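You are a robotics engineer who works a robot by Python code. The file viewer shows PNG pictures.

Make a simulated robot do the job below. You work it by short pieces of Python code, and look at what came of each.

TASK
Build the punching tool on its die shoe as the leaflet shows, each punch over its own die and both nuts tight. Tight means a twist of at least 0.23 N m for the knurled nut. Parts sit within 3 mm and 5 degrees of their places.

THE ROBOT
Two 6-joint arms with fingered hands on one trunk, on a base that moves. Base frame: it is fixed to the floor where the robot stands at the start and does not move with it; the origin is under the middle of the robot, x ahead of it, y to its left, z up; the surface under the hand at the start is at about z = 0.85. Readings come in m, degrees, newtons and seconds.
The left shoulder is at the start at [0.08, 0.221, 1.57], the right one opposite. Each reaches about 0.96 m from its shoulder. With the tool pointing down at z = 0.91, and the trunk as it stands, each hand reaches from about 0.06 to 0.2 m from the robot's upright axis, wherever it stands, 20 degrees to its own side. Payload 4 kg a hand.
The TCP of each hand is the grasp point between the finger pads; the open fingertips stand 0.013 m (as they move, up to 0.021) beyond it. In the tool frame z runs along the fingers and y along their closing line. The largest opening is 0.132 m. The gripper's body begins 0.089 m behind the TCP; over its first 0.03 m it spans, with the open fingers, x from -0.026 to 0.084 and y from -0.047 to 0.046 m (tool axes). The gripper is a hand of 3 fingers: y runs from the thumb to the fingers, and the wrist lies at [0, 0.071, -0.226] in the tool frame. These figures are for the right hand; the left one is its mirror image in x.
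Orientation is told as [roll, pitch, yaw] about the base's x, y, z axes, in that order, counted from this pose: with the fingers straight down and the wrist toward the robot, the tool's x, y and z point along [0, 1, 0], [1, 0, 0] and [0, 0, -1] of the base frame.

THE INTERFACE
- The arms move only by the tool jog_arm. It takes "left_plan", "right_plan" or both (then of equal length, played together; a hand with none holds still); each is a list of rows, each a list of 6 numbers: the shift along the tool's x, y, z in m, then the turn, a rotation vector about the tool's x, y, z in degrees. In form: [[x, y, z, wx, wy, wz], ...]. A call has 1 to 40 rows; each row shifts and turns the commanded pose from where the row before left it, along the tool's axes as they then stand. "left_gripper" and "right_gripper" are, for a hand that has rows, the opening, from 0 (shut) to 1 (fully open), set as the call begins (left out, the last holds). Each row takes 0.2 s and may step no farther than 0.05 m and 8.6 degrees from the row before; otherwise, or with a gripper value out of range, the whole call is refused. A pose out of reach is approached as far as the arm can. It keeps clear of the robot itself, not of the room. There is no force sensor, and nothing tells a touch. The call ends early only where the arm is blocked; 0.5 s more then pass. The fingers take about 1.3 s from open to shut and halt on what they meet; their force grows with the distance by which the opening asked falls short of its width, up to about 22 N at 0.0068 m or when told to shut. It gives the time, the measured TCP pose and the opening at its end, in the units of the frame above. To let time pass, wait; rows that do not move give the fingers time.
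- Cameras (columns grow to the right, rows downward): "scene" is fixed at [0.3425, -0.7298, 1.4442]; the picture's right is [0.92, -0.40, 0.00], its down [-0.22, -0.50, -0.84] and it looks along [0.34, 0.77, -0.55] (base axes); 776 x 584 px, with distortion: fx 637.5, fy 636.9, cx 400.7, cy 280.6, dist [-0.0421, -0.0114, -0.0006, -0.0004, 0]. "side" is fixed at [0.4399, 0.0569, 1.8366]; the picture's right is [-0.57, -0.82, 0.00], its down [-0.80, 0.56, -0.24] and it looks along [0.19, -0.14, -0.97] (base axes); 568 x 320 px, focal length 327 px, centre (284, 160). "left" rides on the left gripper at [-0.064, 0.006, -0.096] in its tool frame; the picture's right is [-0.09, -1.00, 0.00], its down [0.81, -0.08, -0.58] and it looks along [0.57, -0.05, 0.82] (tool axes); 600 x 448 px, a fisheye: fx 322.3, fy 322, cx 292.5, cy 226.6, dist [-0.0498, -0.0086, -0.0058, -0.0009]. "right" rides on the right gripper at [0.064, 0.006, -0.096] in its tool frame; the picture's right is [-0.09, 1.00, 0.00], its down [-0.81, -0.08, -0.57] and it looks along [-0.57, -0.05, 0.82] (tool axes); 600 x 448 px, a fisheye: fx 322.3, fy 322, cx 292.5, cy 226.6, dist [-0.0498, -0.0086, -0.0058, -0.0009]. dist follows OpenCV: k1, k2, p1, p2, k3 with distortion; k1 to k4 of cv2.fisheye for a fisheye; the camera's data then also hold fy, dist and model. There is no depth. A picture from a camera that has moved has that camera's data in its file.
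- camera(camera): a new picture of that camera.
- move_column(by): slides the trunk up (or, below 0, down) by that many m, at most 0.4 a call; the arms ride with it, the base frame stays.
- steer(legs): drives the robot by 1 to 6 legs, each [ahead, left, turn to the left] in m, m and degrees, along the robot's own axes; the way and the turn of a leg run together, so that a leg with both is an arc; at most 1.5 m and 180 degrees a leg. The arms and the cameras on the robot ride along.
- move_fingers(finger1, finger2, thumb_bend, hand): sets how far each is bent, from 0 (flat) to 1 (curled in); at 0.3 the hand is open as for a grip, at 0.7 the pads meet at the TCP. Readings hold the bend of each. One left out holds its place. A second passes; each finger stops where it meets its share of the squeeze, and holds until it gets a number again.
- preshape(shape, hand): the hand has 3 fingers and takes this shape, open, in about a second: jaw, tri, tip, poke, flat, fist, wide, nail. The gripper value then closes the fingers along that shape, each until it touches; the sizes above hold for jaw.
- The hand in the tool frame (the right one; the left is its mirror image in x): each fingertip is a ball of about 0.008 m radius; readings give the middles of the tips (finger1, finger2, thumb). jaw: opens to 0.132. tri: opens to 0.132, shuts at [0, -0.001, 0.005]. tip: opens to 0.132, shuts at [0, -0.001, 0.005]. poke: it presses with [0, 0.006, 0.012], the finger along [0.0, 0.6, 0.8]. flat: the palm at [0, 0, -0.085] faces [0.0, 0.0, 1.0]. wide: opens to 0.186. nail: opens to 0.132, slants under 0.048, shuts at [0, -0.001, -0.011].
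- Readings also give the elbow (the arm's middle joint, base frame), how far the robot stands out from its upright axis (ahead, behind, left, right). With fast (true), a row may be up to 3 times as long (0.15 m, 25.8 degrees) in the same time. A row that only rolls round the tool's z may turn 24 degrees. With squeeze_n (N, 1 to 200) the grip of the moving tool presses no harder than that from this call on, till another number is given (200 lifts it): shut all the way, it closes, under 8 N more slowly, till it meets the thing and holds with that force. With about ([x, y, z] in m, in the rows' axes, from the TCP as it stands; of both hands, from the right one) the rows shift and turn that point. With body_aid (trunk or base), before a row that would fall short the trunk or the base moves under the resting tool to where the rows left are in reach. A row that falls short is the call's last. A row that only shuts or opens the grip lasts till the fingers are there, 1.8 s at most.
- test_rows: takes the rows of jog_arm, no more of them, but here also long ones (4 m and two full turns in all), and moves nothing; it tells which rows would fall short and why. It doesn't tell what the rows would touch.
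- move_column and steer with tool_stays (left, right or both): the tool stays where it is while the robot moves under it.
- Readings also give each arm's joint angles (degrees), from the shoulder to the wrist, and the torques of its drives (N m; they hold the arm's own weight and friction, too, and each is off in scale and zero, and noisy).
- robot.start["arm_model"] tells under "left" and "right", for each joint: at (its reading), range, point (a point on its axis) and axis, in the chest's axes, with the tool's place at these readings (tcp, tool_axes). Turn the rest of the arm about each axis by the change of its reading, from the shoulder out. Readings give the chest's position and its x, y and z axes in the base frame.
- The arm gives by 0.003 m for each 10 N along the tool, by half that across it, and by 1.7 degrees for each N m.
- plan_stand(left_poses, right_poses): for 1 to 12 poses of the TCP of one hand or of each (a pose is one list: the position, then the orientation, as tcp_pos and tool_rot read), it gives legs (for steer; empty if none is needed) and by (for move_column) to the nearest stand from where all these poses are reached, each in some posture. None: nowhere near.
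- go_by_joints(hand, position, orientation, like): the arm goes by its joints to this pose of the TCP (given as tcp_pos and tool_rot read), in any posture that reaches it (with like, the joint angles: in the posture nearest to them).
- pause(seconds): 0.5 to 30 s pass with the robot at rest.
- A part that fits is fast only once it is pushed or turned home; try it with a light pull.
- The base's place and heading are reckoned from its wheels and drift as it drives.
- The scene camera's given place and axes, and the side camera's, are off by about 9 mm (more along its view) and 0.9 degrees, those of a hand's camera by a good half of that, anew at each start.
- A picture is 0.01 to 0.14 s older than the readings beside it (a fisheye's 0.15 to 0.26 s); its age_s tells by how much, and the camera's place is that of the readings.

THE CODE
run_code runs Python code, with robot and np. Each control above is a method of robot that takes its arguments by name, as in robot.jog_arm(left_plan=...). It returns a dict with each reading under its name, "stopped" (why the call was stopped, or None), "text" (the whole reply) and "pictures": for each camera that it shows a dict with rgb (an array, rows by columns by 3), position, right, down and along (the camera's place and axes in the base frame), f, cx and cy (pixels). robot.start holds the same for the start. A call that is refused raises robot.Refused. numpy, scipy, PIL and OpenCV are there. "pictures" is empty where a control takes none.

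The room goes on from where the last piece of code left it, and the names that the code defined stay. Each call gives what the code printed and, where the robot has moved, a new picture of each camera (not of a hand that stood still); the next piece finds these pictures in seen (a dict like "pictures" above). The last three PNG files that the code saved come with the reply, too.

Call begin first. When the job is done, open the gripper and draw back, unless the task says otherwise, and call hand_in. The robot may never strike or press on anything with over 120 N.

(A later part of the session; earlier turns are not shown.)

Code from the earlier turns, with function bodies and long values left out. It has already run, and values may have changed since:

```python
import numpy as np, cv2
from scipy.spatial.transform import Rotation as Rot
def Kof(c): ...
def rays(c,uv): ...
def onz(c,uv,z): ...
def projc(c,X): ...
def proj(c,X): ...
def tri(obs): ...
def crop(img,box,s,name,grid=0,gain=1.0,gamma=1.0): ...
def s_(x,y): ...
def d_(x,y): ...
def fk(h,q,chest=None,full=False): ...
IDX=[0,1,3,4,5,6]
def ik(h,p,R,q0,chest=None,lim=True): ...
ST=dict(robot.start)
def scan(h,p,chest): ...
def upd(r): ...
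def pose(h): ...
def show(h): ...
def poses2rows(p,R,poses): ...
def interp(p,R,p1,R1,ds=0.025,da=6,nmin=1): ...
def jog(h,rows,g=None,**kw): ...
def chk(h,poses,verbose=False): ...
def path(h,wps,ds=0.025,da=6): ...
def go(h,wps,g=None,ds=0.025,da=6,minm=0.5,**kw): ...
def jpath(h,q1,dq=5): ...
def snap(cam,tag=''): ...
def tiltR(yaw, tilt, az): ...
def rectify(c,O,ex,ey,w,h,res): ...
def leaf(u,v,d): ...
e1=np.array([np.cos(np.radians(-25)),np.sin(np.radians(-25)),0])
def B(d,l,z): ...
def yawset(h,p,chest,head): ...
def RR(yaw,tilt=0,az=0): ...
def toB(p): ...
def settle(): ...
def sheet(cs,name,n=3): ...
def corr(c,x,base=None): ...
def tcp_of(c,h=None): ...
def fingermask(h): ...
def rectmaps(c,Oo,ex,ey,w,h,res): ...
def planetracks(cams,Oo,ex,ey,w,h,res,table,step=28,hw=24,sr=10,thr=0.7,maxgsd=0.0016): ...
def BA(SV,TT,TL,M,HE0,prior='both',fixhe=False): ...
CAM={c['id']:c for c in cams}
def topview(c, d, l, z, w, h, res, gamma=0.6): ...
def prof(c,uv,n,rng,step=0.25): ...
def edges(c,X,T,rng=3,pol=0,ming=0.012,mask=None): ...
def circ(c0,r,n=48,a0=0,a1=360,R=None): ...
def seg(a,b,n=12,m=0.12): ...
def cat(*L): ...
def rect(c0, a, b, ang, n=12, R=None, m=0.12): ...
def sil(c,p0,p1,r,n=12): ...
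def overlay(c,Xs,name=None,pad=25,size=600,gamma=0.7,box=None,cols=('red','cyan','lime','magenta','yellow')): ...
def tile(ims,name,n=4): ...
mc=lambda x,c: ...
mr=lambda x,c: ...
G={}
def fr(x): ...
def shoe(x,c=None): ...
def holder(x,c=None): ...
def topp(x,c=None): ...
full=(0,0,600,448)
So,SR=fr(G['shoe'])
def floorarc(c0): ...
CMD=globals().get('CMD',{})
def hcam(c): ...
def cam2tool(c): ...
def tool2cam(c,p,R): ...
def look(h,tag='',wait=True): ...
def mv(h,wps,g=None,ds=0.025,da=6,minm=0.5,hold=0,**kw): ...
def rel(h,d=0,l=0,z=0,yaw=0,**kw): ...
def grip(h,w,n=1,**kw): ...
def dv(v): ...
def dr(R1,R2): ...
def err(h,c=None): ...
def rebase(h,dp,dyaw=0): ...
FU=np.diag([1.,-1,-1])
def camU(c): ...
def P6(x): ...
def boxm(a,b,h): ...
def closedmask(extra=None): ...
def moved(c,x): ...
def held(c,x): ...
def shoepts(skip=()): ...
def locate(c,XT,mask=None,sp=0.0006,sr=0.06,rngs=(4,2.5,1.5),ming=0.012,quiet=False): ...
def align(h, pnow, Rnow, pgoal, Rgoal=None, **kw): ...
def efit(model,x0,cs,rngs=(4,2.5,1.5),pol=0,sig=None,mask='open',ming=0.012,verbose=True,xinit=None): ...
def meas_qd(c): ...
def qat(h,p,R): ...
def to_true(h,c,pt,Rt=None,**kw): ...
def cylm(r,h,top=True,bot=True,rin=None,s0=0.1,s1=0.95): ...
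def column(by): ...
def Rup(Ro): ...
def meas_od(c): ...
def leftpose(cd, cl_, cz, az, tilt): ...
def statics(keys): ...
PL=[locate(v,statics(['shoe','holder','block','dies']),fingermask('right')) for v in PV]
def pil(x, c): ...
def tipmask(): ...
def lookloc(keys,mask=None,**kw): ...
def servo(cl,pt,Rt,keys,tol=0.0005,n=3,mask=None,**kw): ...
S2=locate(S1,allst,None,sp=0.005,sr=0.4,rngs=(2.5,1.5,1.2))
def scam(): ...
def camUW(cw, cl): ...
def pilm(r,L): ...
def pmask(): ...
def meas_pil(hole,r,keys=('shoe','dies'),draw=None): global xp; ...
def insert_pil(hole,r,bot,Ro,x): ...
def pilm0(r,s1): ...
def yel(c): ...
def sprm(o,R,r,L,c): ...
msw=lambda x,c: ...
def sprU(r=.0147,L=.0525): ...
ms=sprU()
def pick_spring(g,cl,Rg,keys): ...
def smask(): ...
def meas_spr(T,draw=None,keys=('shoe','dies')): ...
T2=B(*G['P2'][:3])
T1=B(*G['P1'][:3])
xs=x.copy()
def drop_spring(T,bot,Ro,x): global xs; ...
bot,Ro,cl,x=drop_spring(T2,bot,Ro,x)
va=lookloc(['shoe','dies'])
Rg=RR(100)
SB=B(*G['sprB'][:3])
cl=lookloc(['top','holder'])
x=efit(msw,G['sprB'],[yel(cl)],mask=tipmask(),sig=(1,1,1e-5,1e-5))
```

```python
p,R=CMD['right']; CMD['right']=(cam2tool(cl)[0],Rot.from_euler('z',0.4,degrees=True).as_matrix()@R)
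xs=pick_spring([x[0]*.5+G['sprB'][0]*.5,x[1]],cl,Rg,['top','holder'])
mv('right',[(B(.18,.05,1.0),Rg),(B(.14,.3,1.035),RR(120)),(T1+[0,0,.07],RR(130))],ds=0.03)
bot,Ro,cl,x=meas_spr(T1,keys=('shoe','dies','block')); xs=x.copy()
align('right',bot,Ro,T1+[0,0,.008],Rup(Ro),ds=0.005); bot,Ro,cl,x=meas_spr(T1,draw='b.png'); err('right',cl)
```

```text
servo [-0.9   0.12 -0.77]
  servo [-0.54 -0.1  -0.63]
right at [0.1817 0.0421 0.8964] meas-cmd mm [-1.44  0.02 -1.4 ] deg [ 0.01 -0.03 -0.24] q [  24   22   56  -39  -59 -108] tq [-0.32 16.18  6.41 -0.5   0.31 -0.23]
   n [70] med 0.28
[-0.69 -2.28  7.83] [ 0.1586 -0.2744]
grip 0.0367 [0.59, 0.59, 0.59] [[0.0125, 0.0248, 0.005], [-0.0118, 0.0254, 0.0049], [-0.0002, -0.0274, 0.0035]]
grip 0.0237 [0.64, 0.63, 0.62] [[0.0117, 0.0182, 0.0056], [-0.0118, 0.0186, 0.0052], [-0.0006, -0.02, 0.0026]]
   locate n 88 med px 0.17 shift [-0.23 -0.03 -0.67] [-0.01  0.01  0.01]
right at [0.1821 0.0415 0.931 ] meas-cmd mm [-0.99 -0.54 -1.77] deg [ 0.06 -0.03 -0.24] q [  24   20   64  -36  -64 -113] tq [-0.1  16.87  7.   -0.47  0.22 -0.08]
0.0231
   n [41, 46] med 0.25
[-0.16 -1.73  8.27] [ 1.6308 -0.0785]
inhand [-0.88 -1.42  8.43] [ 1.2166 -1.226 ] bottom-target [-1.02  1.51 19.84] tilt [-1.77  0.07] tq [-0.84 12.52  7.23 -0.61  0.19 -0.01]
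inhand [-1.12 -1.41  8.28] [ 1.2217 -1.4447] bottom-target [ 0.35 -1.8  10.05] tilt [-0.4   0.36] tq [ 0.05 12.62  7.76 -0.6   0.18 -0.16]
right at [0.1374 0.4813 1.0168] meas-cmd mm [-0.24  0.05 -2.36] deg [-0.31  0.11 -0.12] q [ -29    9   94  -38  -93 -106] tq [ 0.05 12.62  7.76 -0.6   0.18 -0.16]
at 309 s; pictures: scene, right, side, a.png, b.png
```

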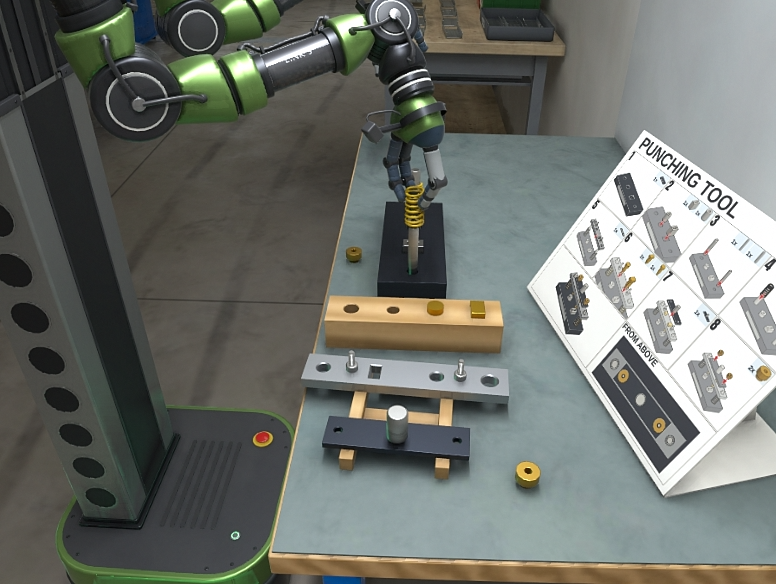

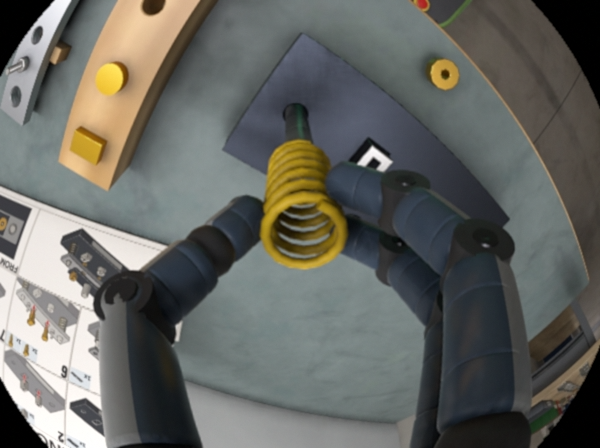

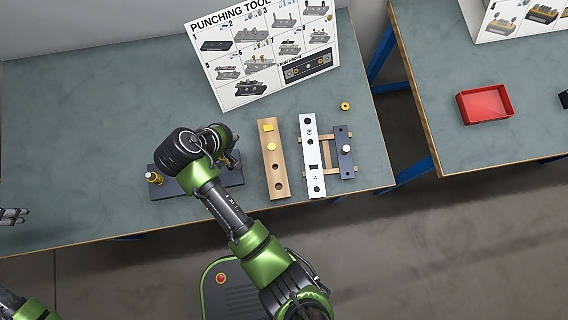

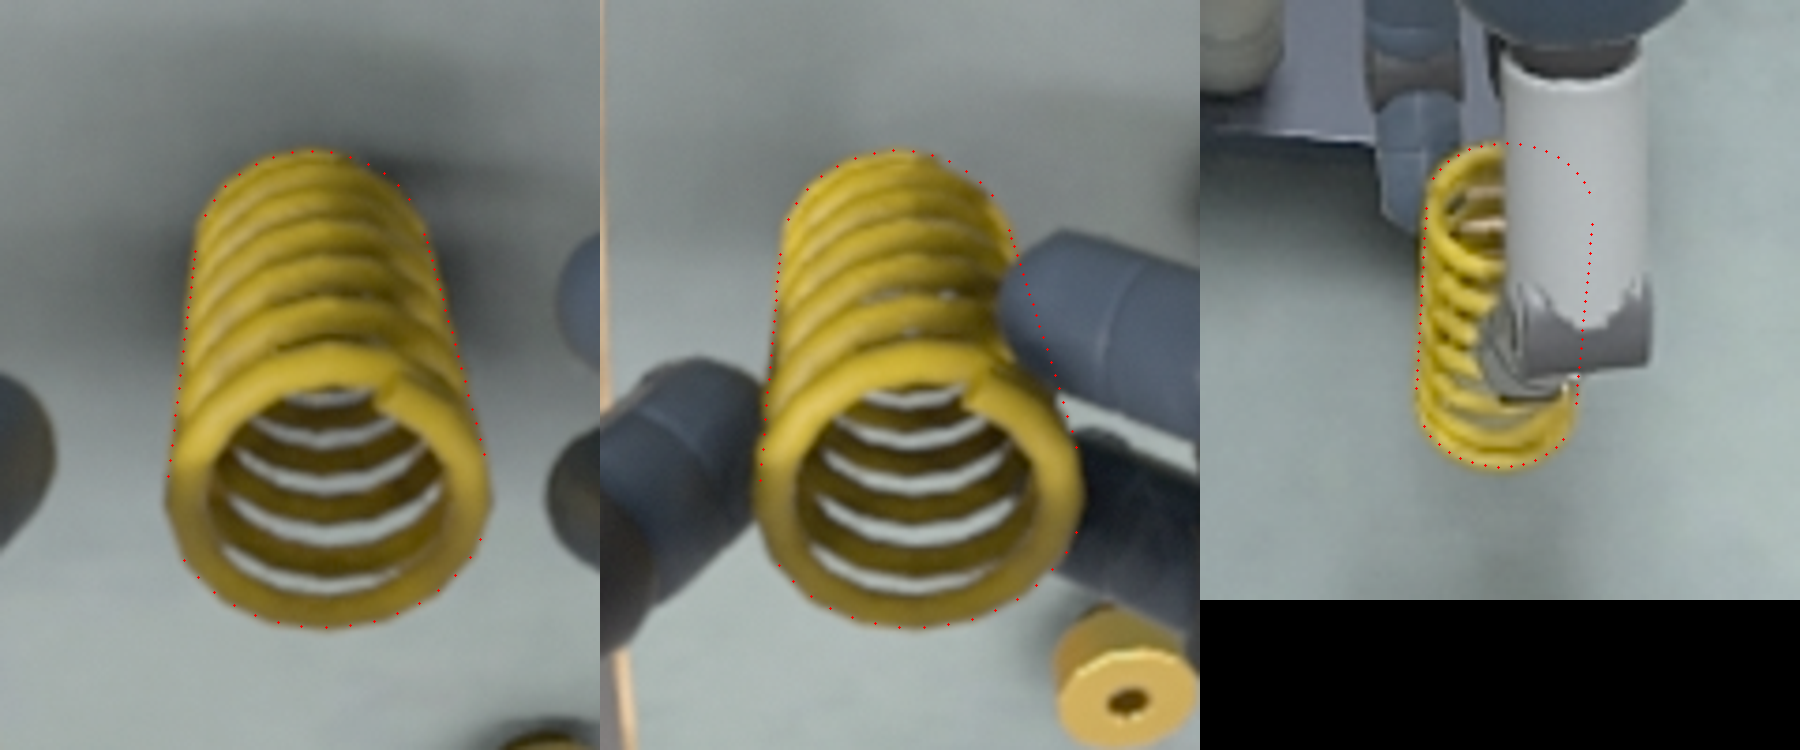

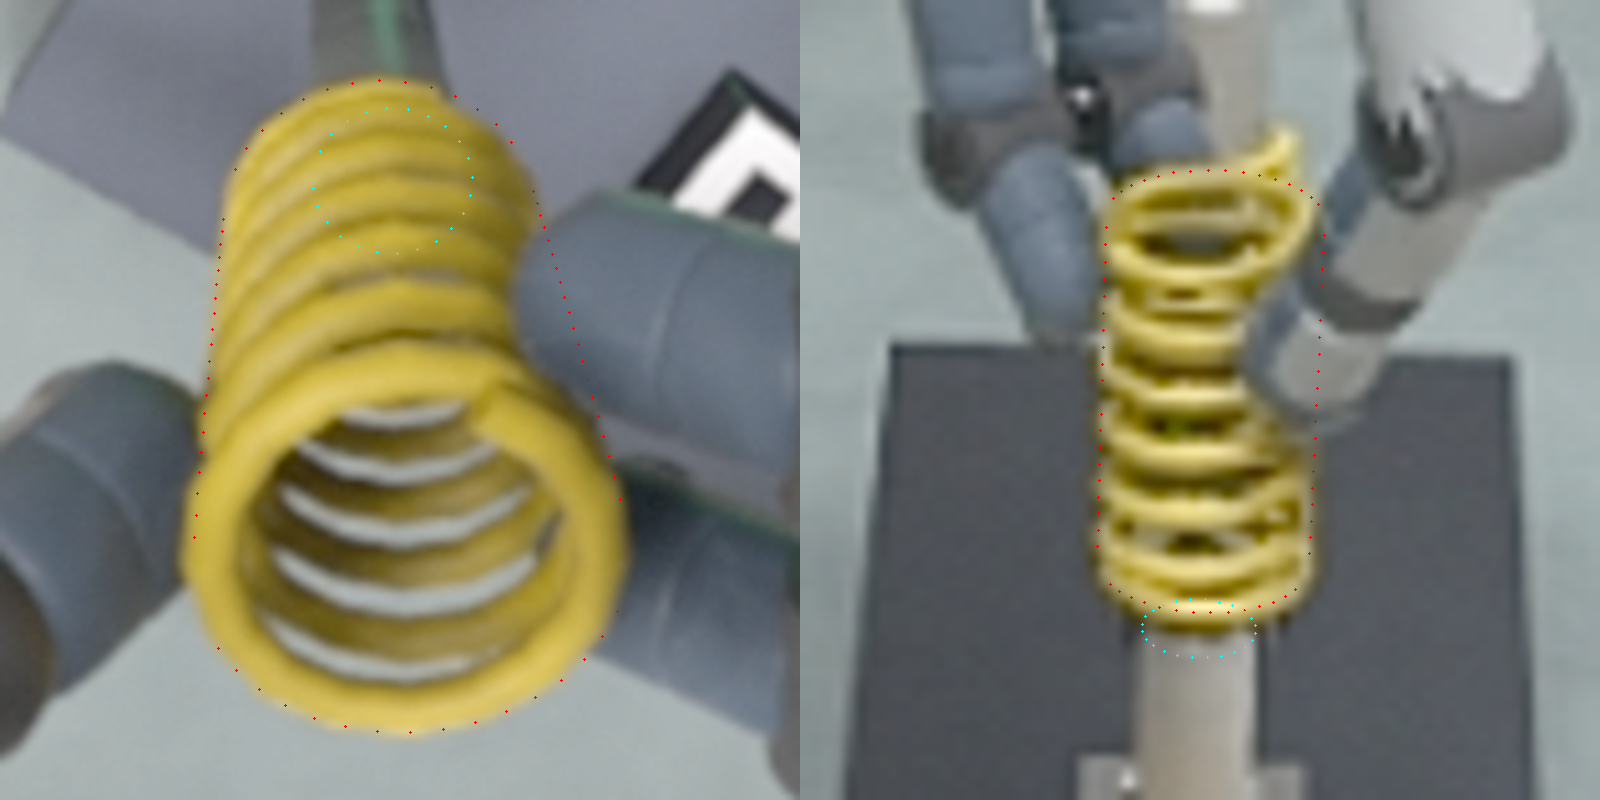

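```python
bot,Ro,cl,x=drop_spring(T1,bot,Ro,x)
if bot[2]<T1[2]-0.074:
    rel('right',z=0.9262-cam2tool(cl)[0][2],ds=0.002); grip('right',0.05,n=2); rel('right',z=0.08,ds=0.015); va=lookloc(['shoe','dies','block']); err('right',va)
    crop(va,(220,80,380,240),4,'b.png',gamma=.7)
```

```text
inhand [-1.24 -1.42  8.18] [ 1.2424 -1.5889] bottom-target [-0.29  0.21  5.18] tilt [-0.1   0.04] tq [ 0.47 11.56  7.35 -0.58  0.36 -0.22]
inhand [-1.35 -1.37  8.07] [ 1.2264 -1.6889] bottom-target [-0.63 -0.54 -8.82] tilt [-0.22  0.11] tq [-0.98 11.9   7.55 -0.64  0.28 -0.22]
right at [0.136  0.4823 0.9982] meas-cmd mm [-0.94 -0.4  -2.8 ] deg [-0.37  0.04 -0.17] q [ -29    8   92  -38  -90 -104] tq [-0.98 11.9   7.55 -0.64  0.28 -0.22]
inhand [-0.91 -1.38  8.5 ] [ 1.1702 -1.4451] bottom-target [  0.36  -0.65 -24.41] tilt [ 0.02 -0.01] tq [-0.17 12.09  8.18 -0.65  0.39 -0.12]
right at [0.1373 0.4823 0.9821] meas-cmd mm [ 0.29 -0.44 -2.63] deg [-0.34  0.07 -0.15] q [ -29    8   90  -38  -88 -102] tq [-0.17 12.09  8.18 -0.65  0.39 -0.12]
inhand [-0.85 -1.38  8.5 ] [ 1.2282 -1.3463] bottom-target [ -0.17   1.07 -49.97] tilt [ 0.05 -0.15] tq [-0.72 12.58  8.52 -0.59  0.3  -0.19]
right at [0.1366 0.484  0.9566] meas-cmd mm [-0.34  1.29 -2.6 ] deg [-0.32  0.04 -0.16] q [-29   8  86 -38 -85 -99] tq [-0.72 12.58  8.52 -0.59  0.3  -0.19]
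inhand [-0.89 -1.43  8.46] [ 1.3287 -1.3749] bottom-target [ -0.09  -1.67 -77.86] tilt [-0.03 -0.14] tq [-0.47 11.49  7.5  -0.57  0.19 -0.18]
right at [0.1367 0.4813 0.9287] meas-cmd mm [-0.25 -1.43 -2.43] deg [-0.31  0.09 -0.11] q [-29   8  80 -38 -81 -96] tq [-0.47 11.49  7.5  -0.57  0.19 -0.18]
grip 0.0506 [0.55, 0.55, 0.54] [[0.0122, 0.0318, 0.005], [-0.0121, 0.0323, 0.0044], [-0.0003, -0.0342, 0.004]]
   locate n 165 med px 0.2 shift [-0.02 -0.21 -0.09] [-0.01  0.    0.03]
right at [0.1366 0.4817 1.0059] meas-cmd mm [-0.4  -0.96 -2.75] deg [-0.32  0.04 -0.11] q [ -29    8   94  -38  -91 -104] tq [-0.32 12.16  7.29 -0.61  0.26 -0.26]
at 324 s; pictures: scene, right, side, a.png, b.png
```

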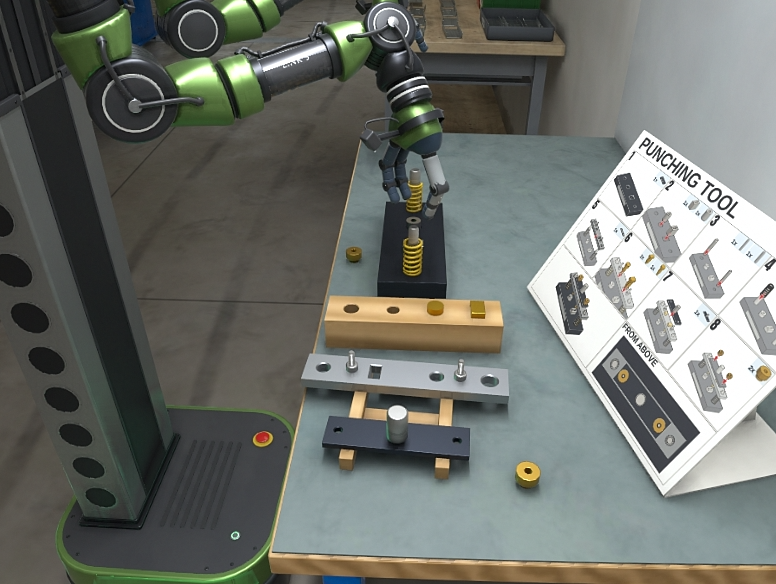

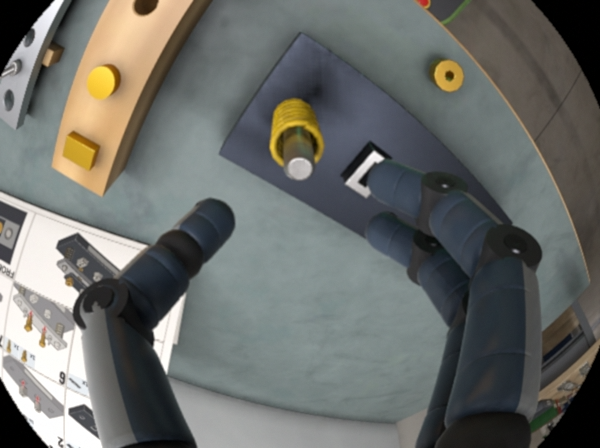

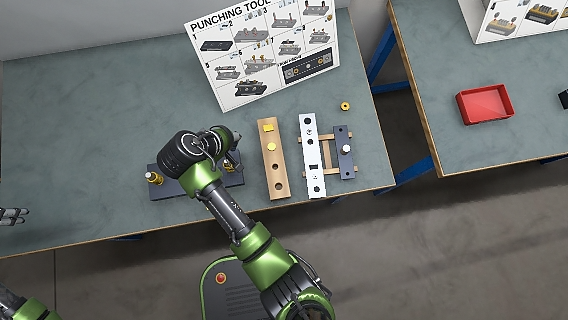

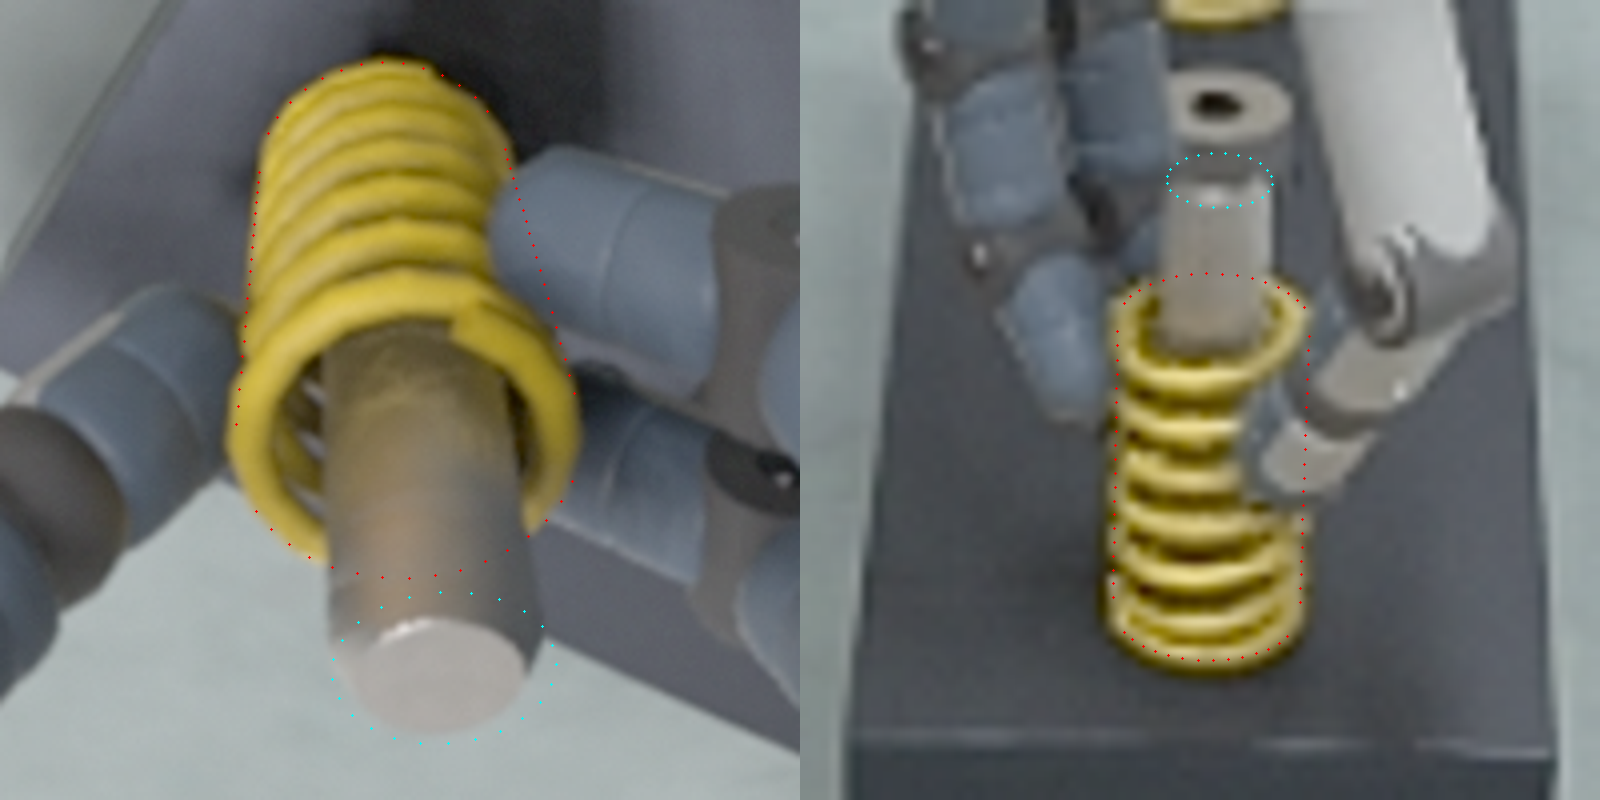

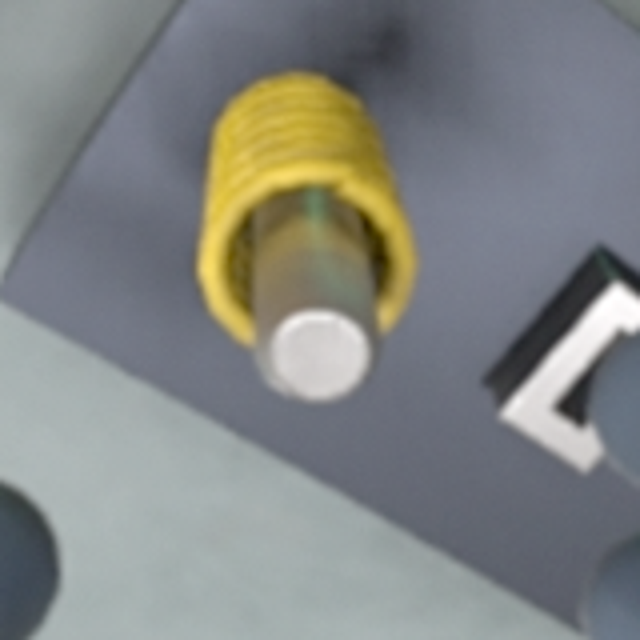

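```python
Ho,HR=fr(G['holder'])
vs=[CAM[9],CAM[10],CAM[12],CAM[13],PL[2],PL[3]]
def hb(x,c):
    s=1 if (np.array(c['position'])-Ho)@HR[:,1]>0 else -1
    return seg(Ho+HR@[-.13,s*.025,-x[0]],Ho+HR@[.13,s*.025,-x[0]],40)
print('thick',efit(hb,[.015],[CAM[12],CAM[13],CAM[10],PL[1],S2],rngs=(3,2,1.5)))
def bar(x,c): return cat(seg(Ho+HR@[-.04,x[0],x[2]],Ho+HR@[.04,x[0],x[2]],16),seg(Ho+HR@[-.04,x[1],x[2]],Ho+HR@[.04,x[1],x[2]],16))
for z0 in (-.02,-.024):
    xb=efit(bar,[-.042,-.058,z0],[CAM[9],CAM[10],CAM[12],CAM[13]],rngs=(6,4,2,1.5)); print('bar',xb,Ho[2]+xb[2])
def stud(x,c):
    return cat(*[cat(circ(Ho+HR@[s*x[0],0,x[1]],x[2],16),sil(c,Ho+HR@[s*x[0],0,x[1]-.003],Ho+HR@[s*x[0],0,x[4]+.004],x[3],8),circ(Ho+HR@[s*x[0],0,x[4]],x[5],20)) for s in (1,-1)])
X,e=tri([(CAM[10],(426,104)),(CAM[12],(508,32)),(PL[1],(106,84))]); print((X-Ho)@HR,e)
xst=efit(stud,[.072,.034,.0035,.004,.01,.008],[CAM[9],CAM[10],CAM[11],CAM[12],PL[2],PL[3],S2],rngs=(3,2,1.5)); print('stud',xst)
tile([overlay(v,[stud(xst,v)[0],bar(xb,v)[0],hb([.015],v)[0]],size=900,pad=0) for v in (CAM[10],CAM[13],PL[3],S2)],'a.png',2)
```

```text
n [25, 38, 28, 32, 40] med 0.11
thick [0.0143]
   n [32, 32, 32, 29] med 0.13
bar [-0.0404 -0.0598 -0.0265] 0.8572750144715238
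   n [32, 32, 32, 29] med 0.13
bar [-0.0404 -0.0598 -0.0265] 0.8572750145364559
[-0.0695 -0.0007  0.027 ] [0.0014, 0.0011, 0.0022]
   n [52, 95, 52, 52, 99, 101, 104] med 0.44
stud [0.0705 0.0306 0.003  0.0038 0.0093 0.0076]
at 324 s; pictures: a.png
```

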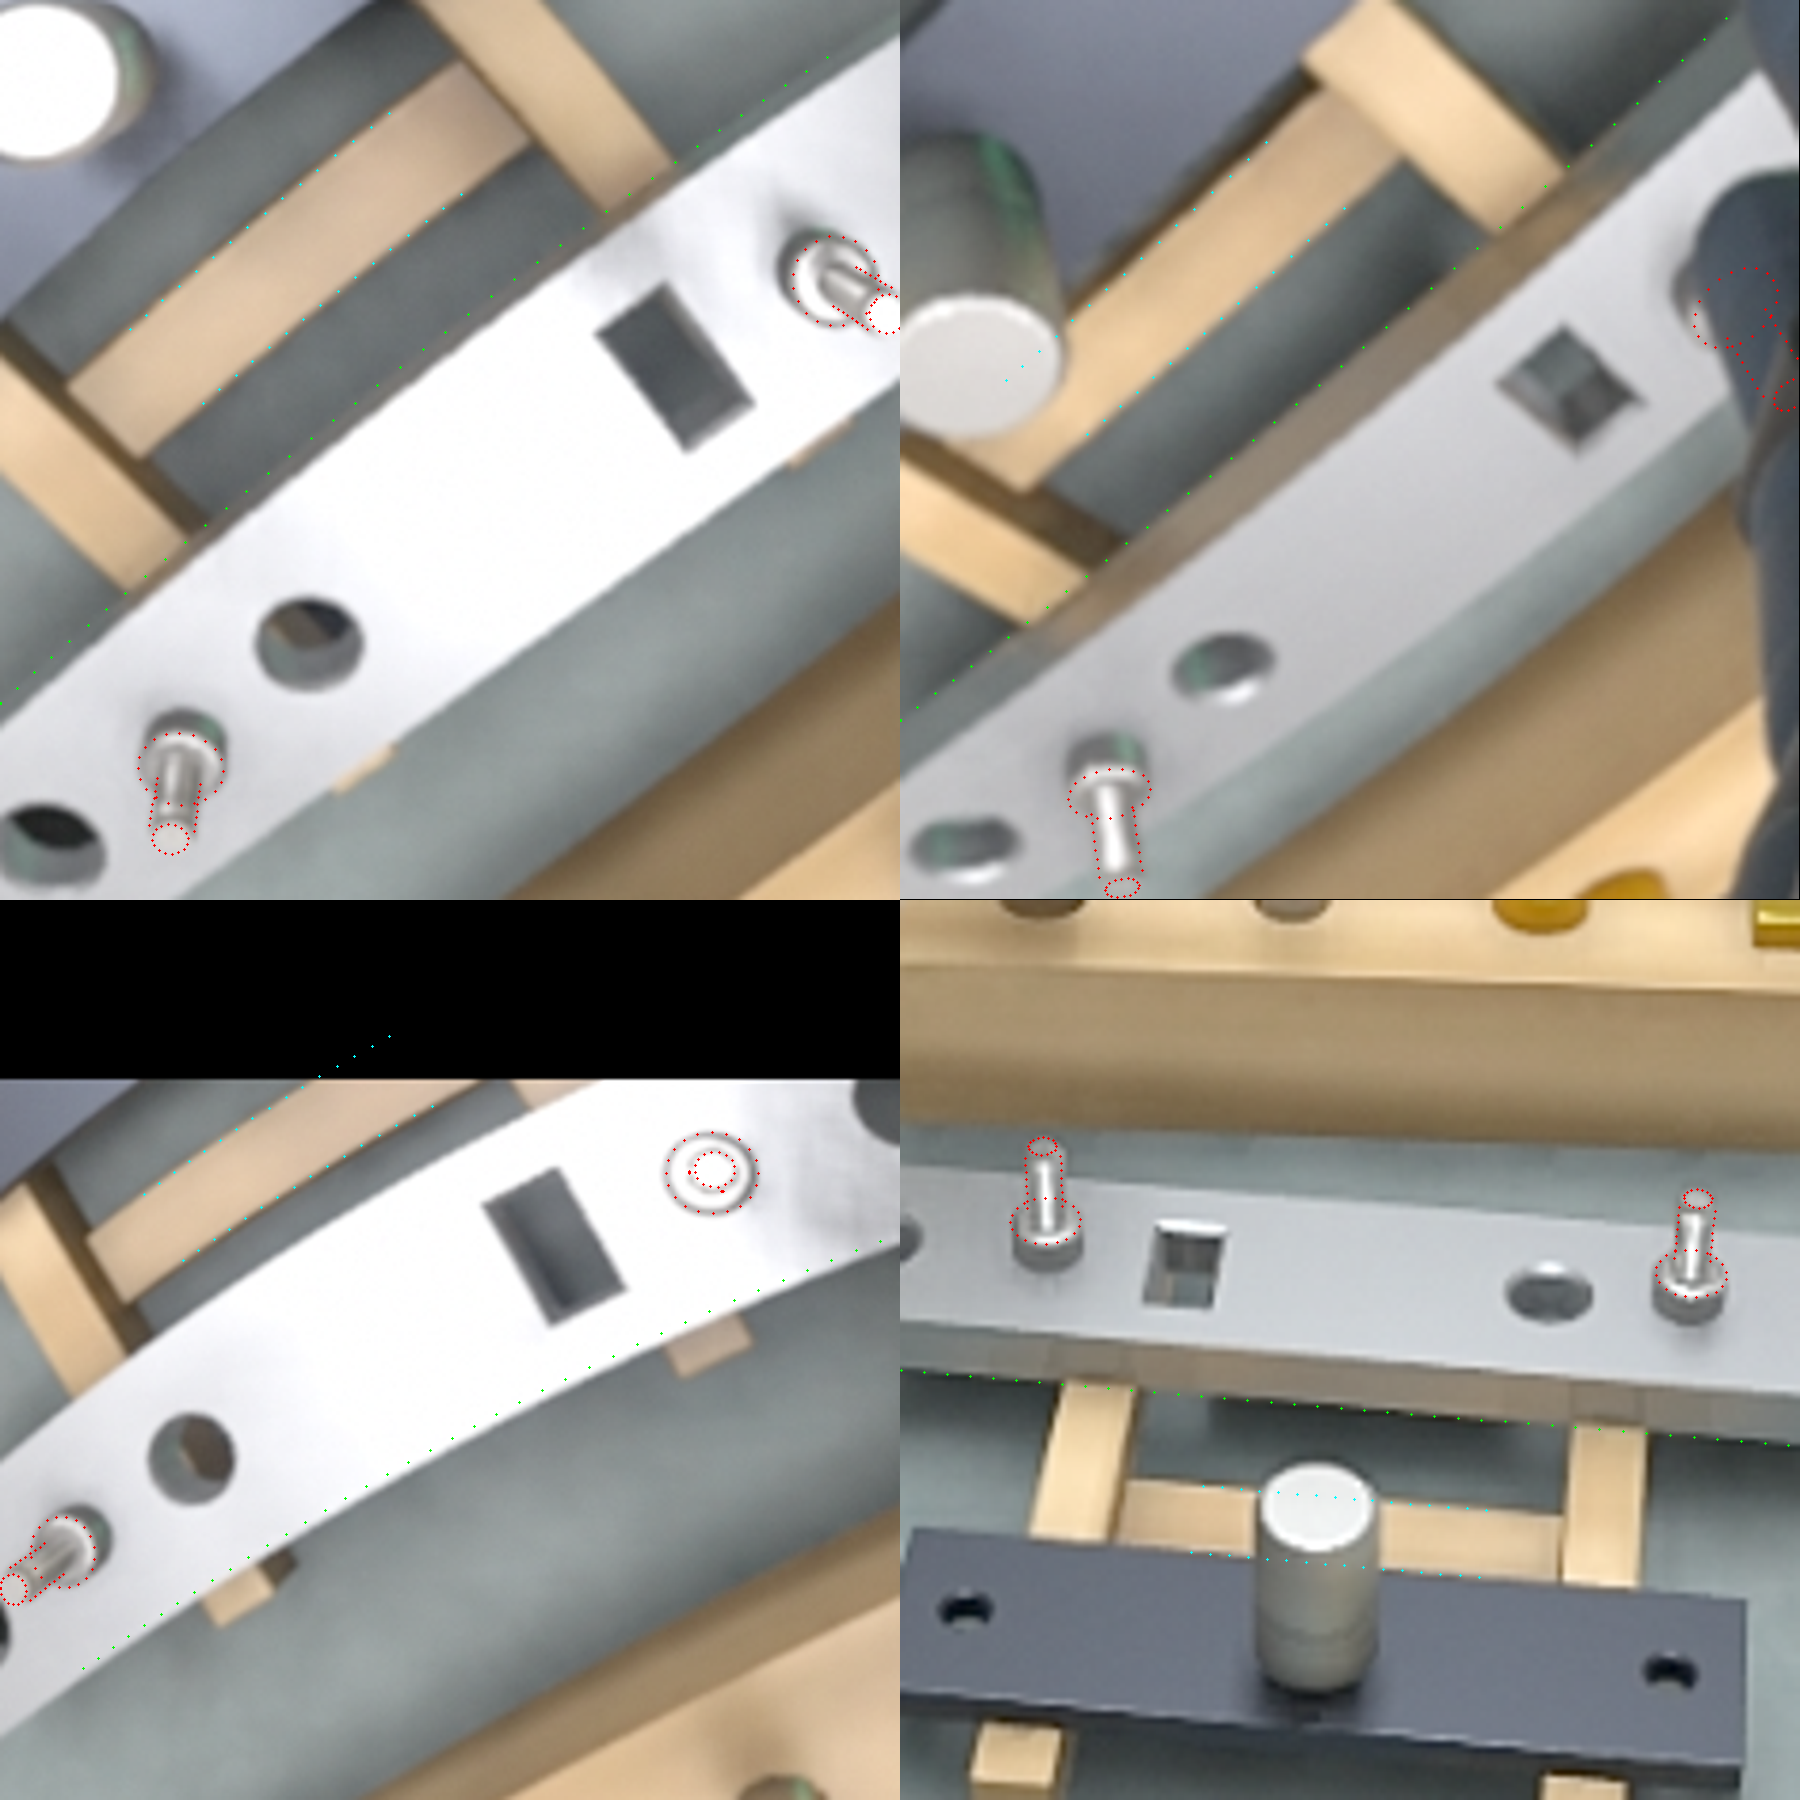

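```python
Rg=RR(90+G['holder'][3]); Hg=Ho-HR[:,0]*0.0005; Hg[2]=0.881
print(qat('right',Hg,Rg),qat('right',Hg+[0,0,.11],Rg),[qat('right',So+[0,0,z],RR(180.68)) for z in (.06,.12)])
p,R=CMD['right']; CMD['right']=(p+[0,0,-0.002],Rot.from_rotvec(np.radians(-0.2)*e1).as_matrix()@R)
mv('right',[(B(.135,.35,1.0),RR(105)),(Hg+[0,0,.09],Rg),(Hg+[0,0,.045],Rg,0.015)],g=0.068/0.132,ds=0.03); cl=lookloc(['top','block','holder']); err('right',cl)
overlay(cl,[statics(['holder','top','block'])[0]],'a.png',box=full,size=1200)
```

```text
(array([  2,  10,  70, -40, -83, -82]), 0.0) (array([  2,   7,  91, -40, -98, -94]), 0.0) [(array([ -38,   11,   78,  -27,  -58, -135]), 0.0), (array([ -38,   10,   89,  -25,  -67, -140]), 0.0)]
   locate n 221 med px 0.24 shift [-0.02 -0.24  0.14] [0.01 0.   0.04]
right at [0.1339 0.2332 0.9252] meas-cmd mm [ 0.35 -0.76 -0.83] deg [-0.    0.04  0.18] q [  2   7  80 -40 -90 -87] tq [-0.23 11.41  7.26 -0.59  0.17 -0.15]
at 327 s; pictures: scene, right, side, a.png
```

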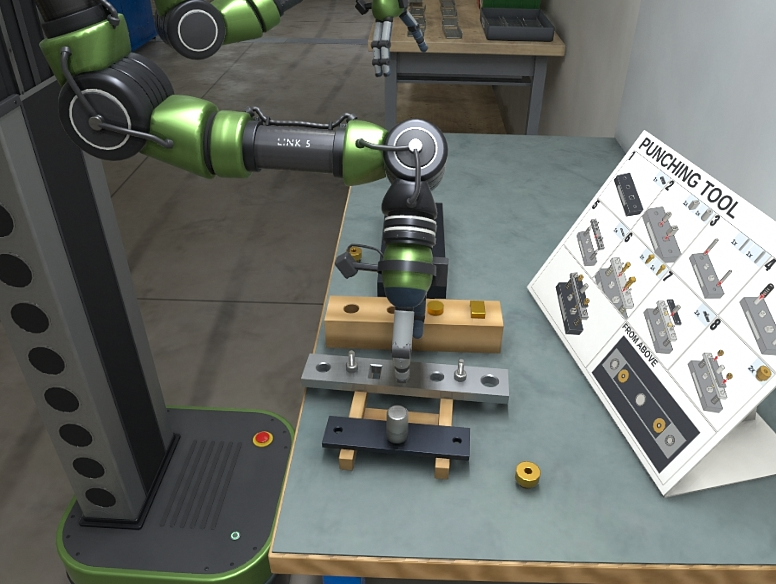

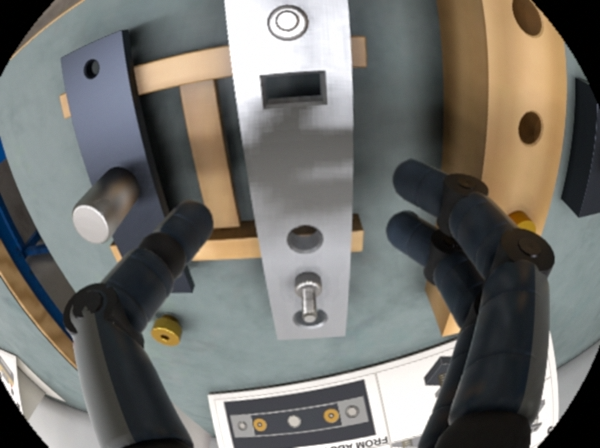

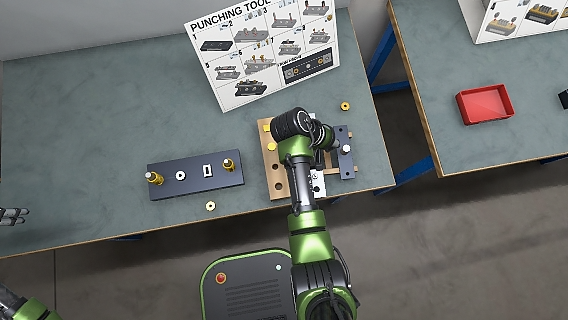

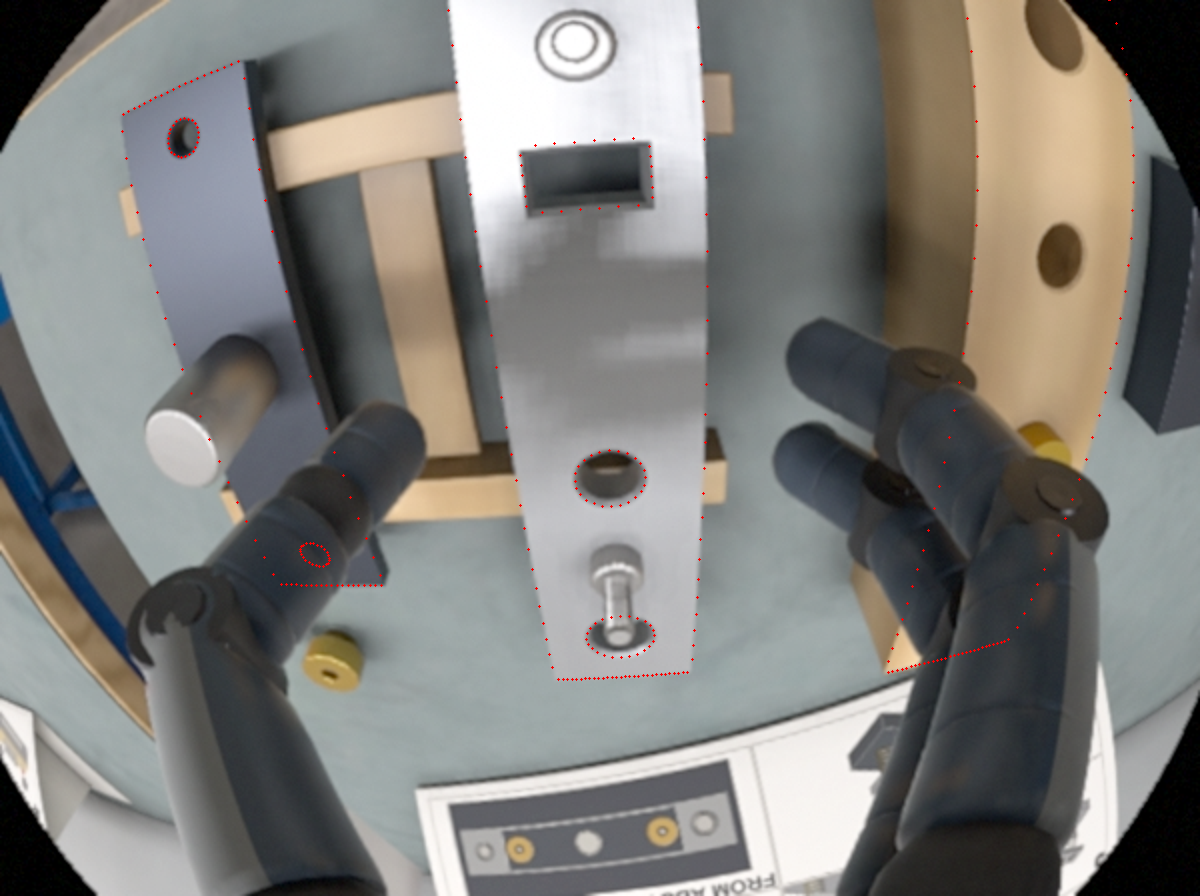

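```python
Z180=np.diag([-1.,-1,1])
def holder6(o,R,c,both=False):
    T=lambda *v:o+R@np.array(v); L=[rect(o,.2644,.0503,0,40,R=R,m=0.02),circ(T(.108,0,0),.0115,24,R=R),circ(T(-.108,0,0),.0096,24,R=R),circ(T(.04,0,0),.0095,24,R=R),rect(T(-.04,0,0),.0151,.027,0,8,R=R)]
    for s in (1,-1): L.append(sil(c,T(s*.07,0,.027),T(s*.07,0,.013),.0038,6))
    return cat(*L)
def mh(x,c):
    o,R=P6(x); return holder6(o,R@Z180,c)
def hmask():
    m=tipmask(); m[:, :205]=0; m[:,410:]=0; return m
c0=servo(cl,Hg,Rg,['top','block','holder'],ds=0.01,tol=0.0007); err('right',c0)
sm=np.ones((584,776),np.uint8)
cs_=[camU(c0),camUW(scam(),c0)]
x0=efit(mh,[-.0005,0,.0028,0,0,0],cs_,rngs=(3,2,1.5),mask=[hmask(),None]); print(np.round(x0[:3]*1000,2),x0[3:])
x0b=efit(mh,x0,cs_[:1],rngs=(3,2,1.5),mask=[hmask()]); print(np.round(x0b[:3]*1000,2),x0b[3:])
grip('right',0.058); grip('right',0,squeeze_n=200); c1=lookloc(['top','block']); err('right',c1)
rel('right',z=0.015,ds=0.003); c2=lookloc(['top','block']); err('right',c2); print(ST['right_grip_width'],ST['right_fingertips'])
cs_=[camU(c2),camUW(scam(),c2)]
xh=efit(mh,x0,cs_,rngs=(6,4,2.5,1.5),mask=[hmask(),None]); print(np.round(xh[:3]*1000,2),xh[3:])
tile([overlay(cs_[0],mh(xh,cs_[0])[0],box=(130,0,480,400),size=875),overlay(cs_[1],mh(xh,cs_[1])[0],size=1000,pad=10)],'a.png')
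```

```text
servo [-1.15 -0.61 -0.88]
  servo [0.67 0.12 0.15]
right at [0.1343 0.2341 0.8812] meas-cmd mm [-0.13 -1.24 -1.56] deg [ 0.02 -0.26 -0.18] q [  2   9  71 -40 -84 -82] tq [-0.16 11.72  7.52 -0.61  0.   -0.2 ]
   n [194, 284] med 0.27
[-0.19  0.11  2.68] [ 0.4006 -0.3145  0.3034]
   n [195] med 0.25
[-0.59  0.12  2.44] [ 0.3263 -0.2756  0.3133]
grip 0.057 [0.52, 0.52, 0.53] [[0.0121, 0.0366, 0.0054], [-0.0118, 0.0373, 0.0051], [-0.0004, -0.0352, 0.0044]]
grip 0.0459 [0.57, 0.57, 0.56] [[0.0115, 0.0306, 0.0053], [-0.012, 0.0301, 0.0052], [0.0, -0.0312, 0.0032]]
   locate n 80 med px 0.23 shift [ 0.64 -0.5  -0.81] [-0.01  0.01 -0.01]
right at [0.1343 0.2341 0.8808] meas-cmd mm [-0.09 -1.23 -1.95] deg [ 0.12 -0.27 -0.2 ] q [  2   9  71 -40 -84 -82] tq [-1.7  12.62  7.65 -0.19 -0.12 -0.23]
   locate n 93 med px 0.22 shift [ 1.11 -0.73 -0.42] [-0.02  0.   -0.  ]
right at [0.1347 0.2345 0.8975] meas-cmd mm [ 0.32 -0.84 -0.24] deg [ 0.05 -0.24 -0.14] q [  2   8  75 -40 -86 -83] tq [ 0.51 18.32 11.74 -1.5   0.04 -0.13]
0.0451 [[0.0115, 0.0306, 0.0053], [-0.012, 0.0301, 0.0052], [0.0, -0.0312, 0.0032]]
   n [187, 282] med 0.3
[-0.17 -0.22  2.4 ] [ 0.9897 -0.4527  0.2063]
at 336 s; pictures: scene, right, side, a.png
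```

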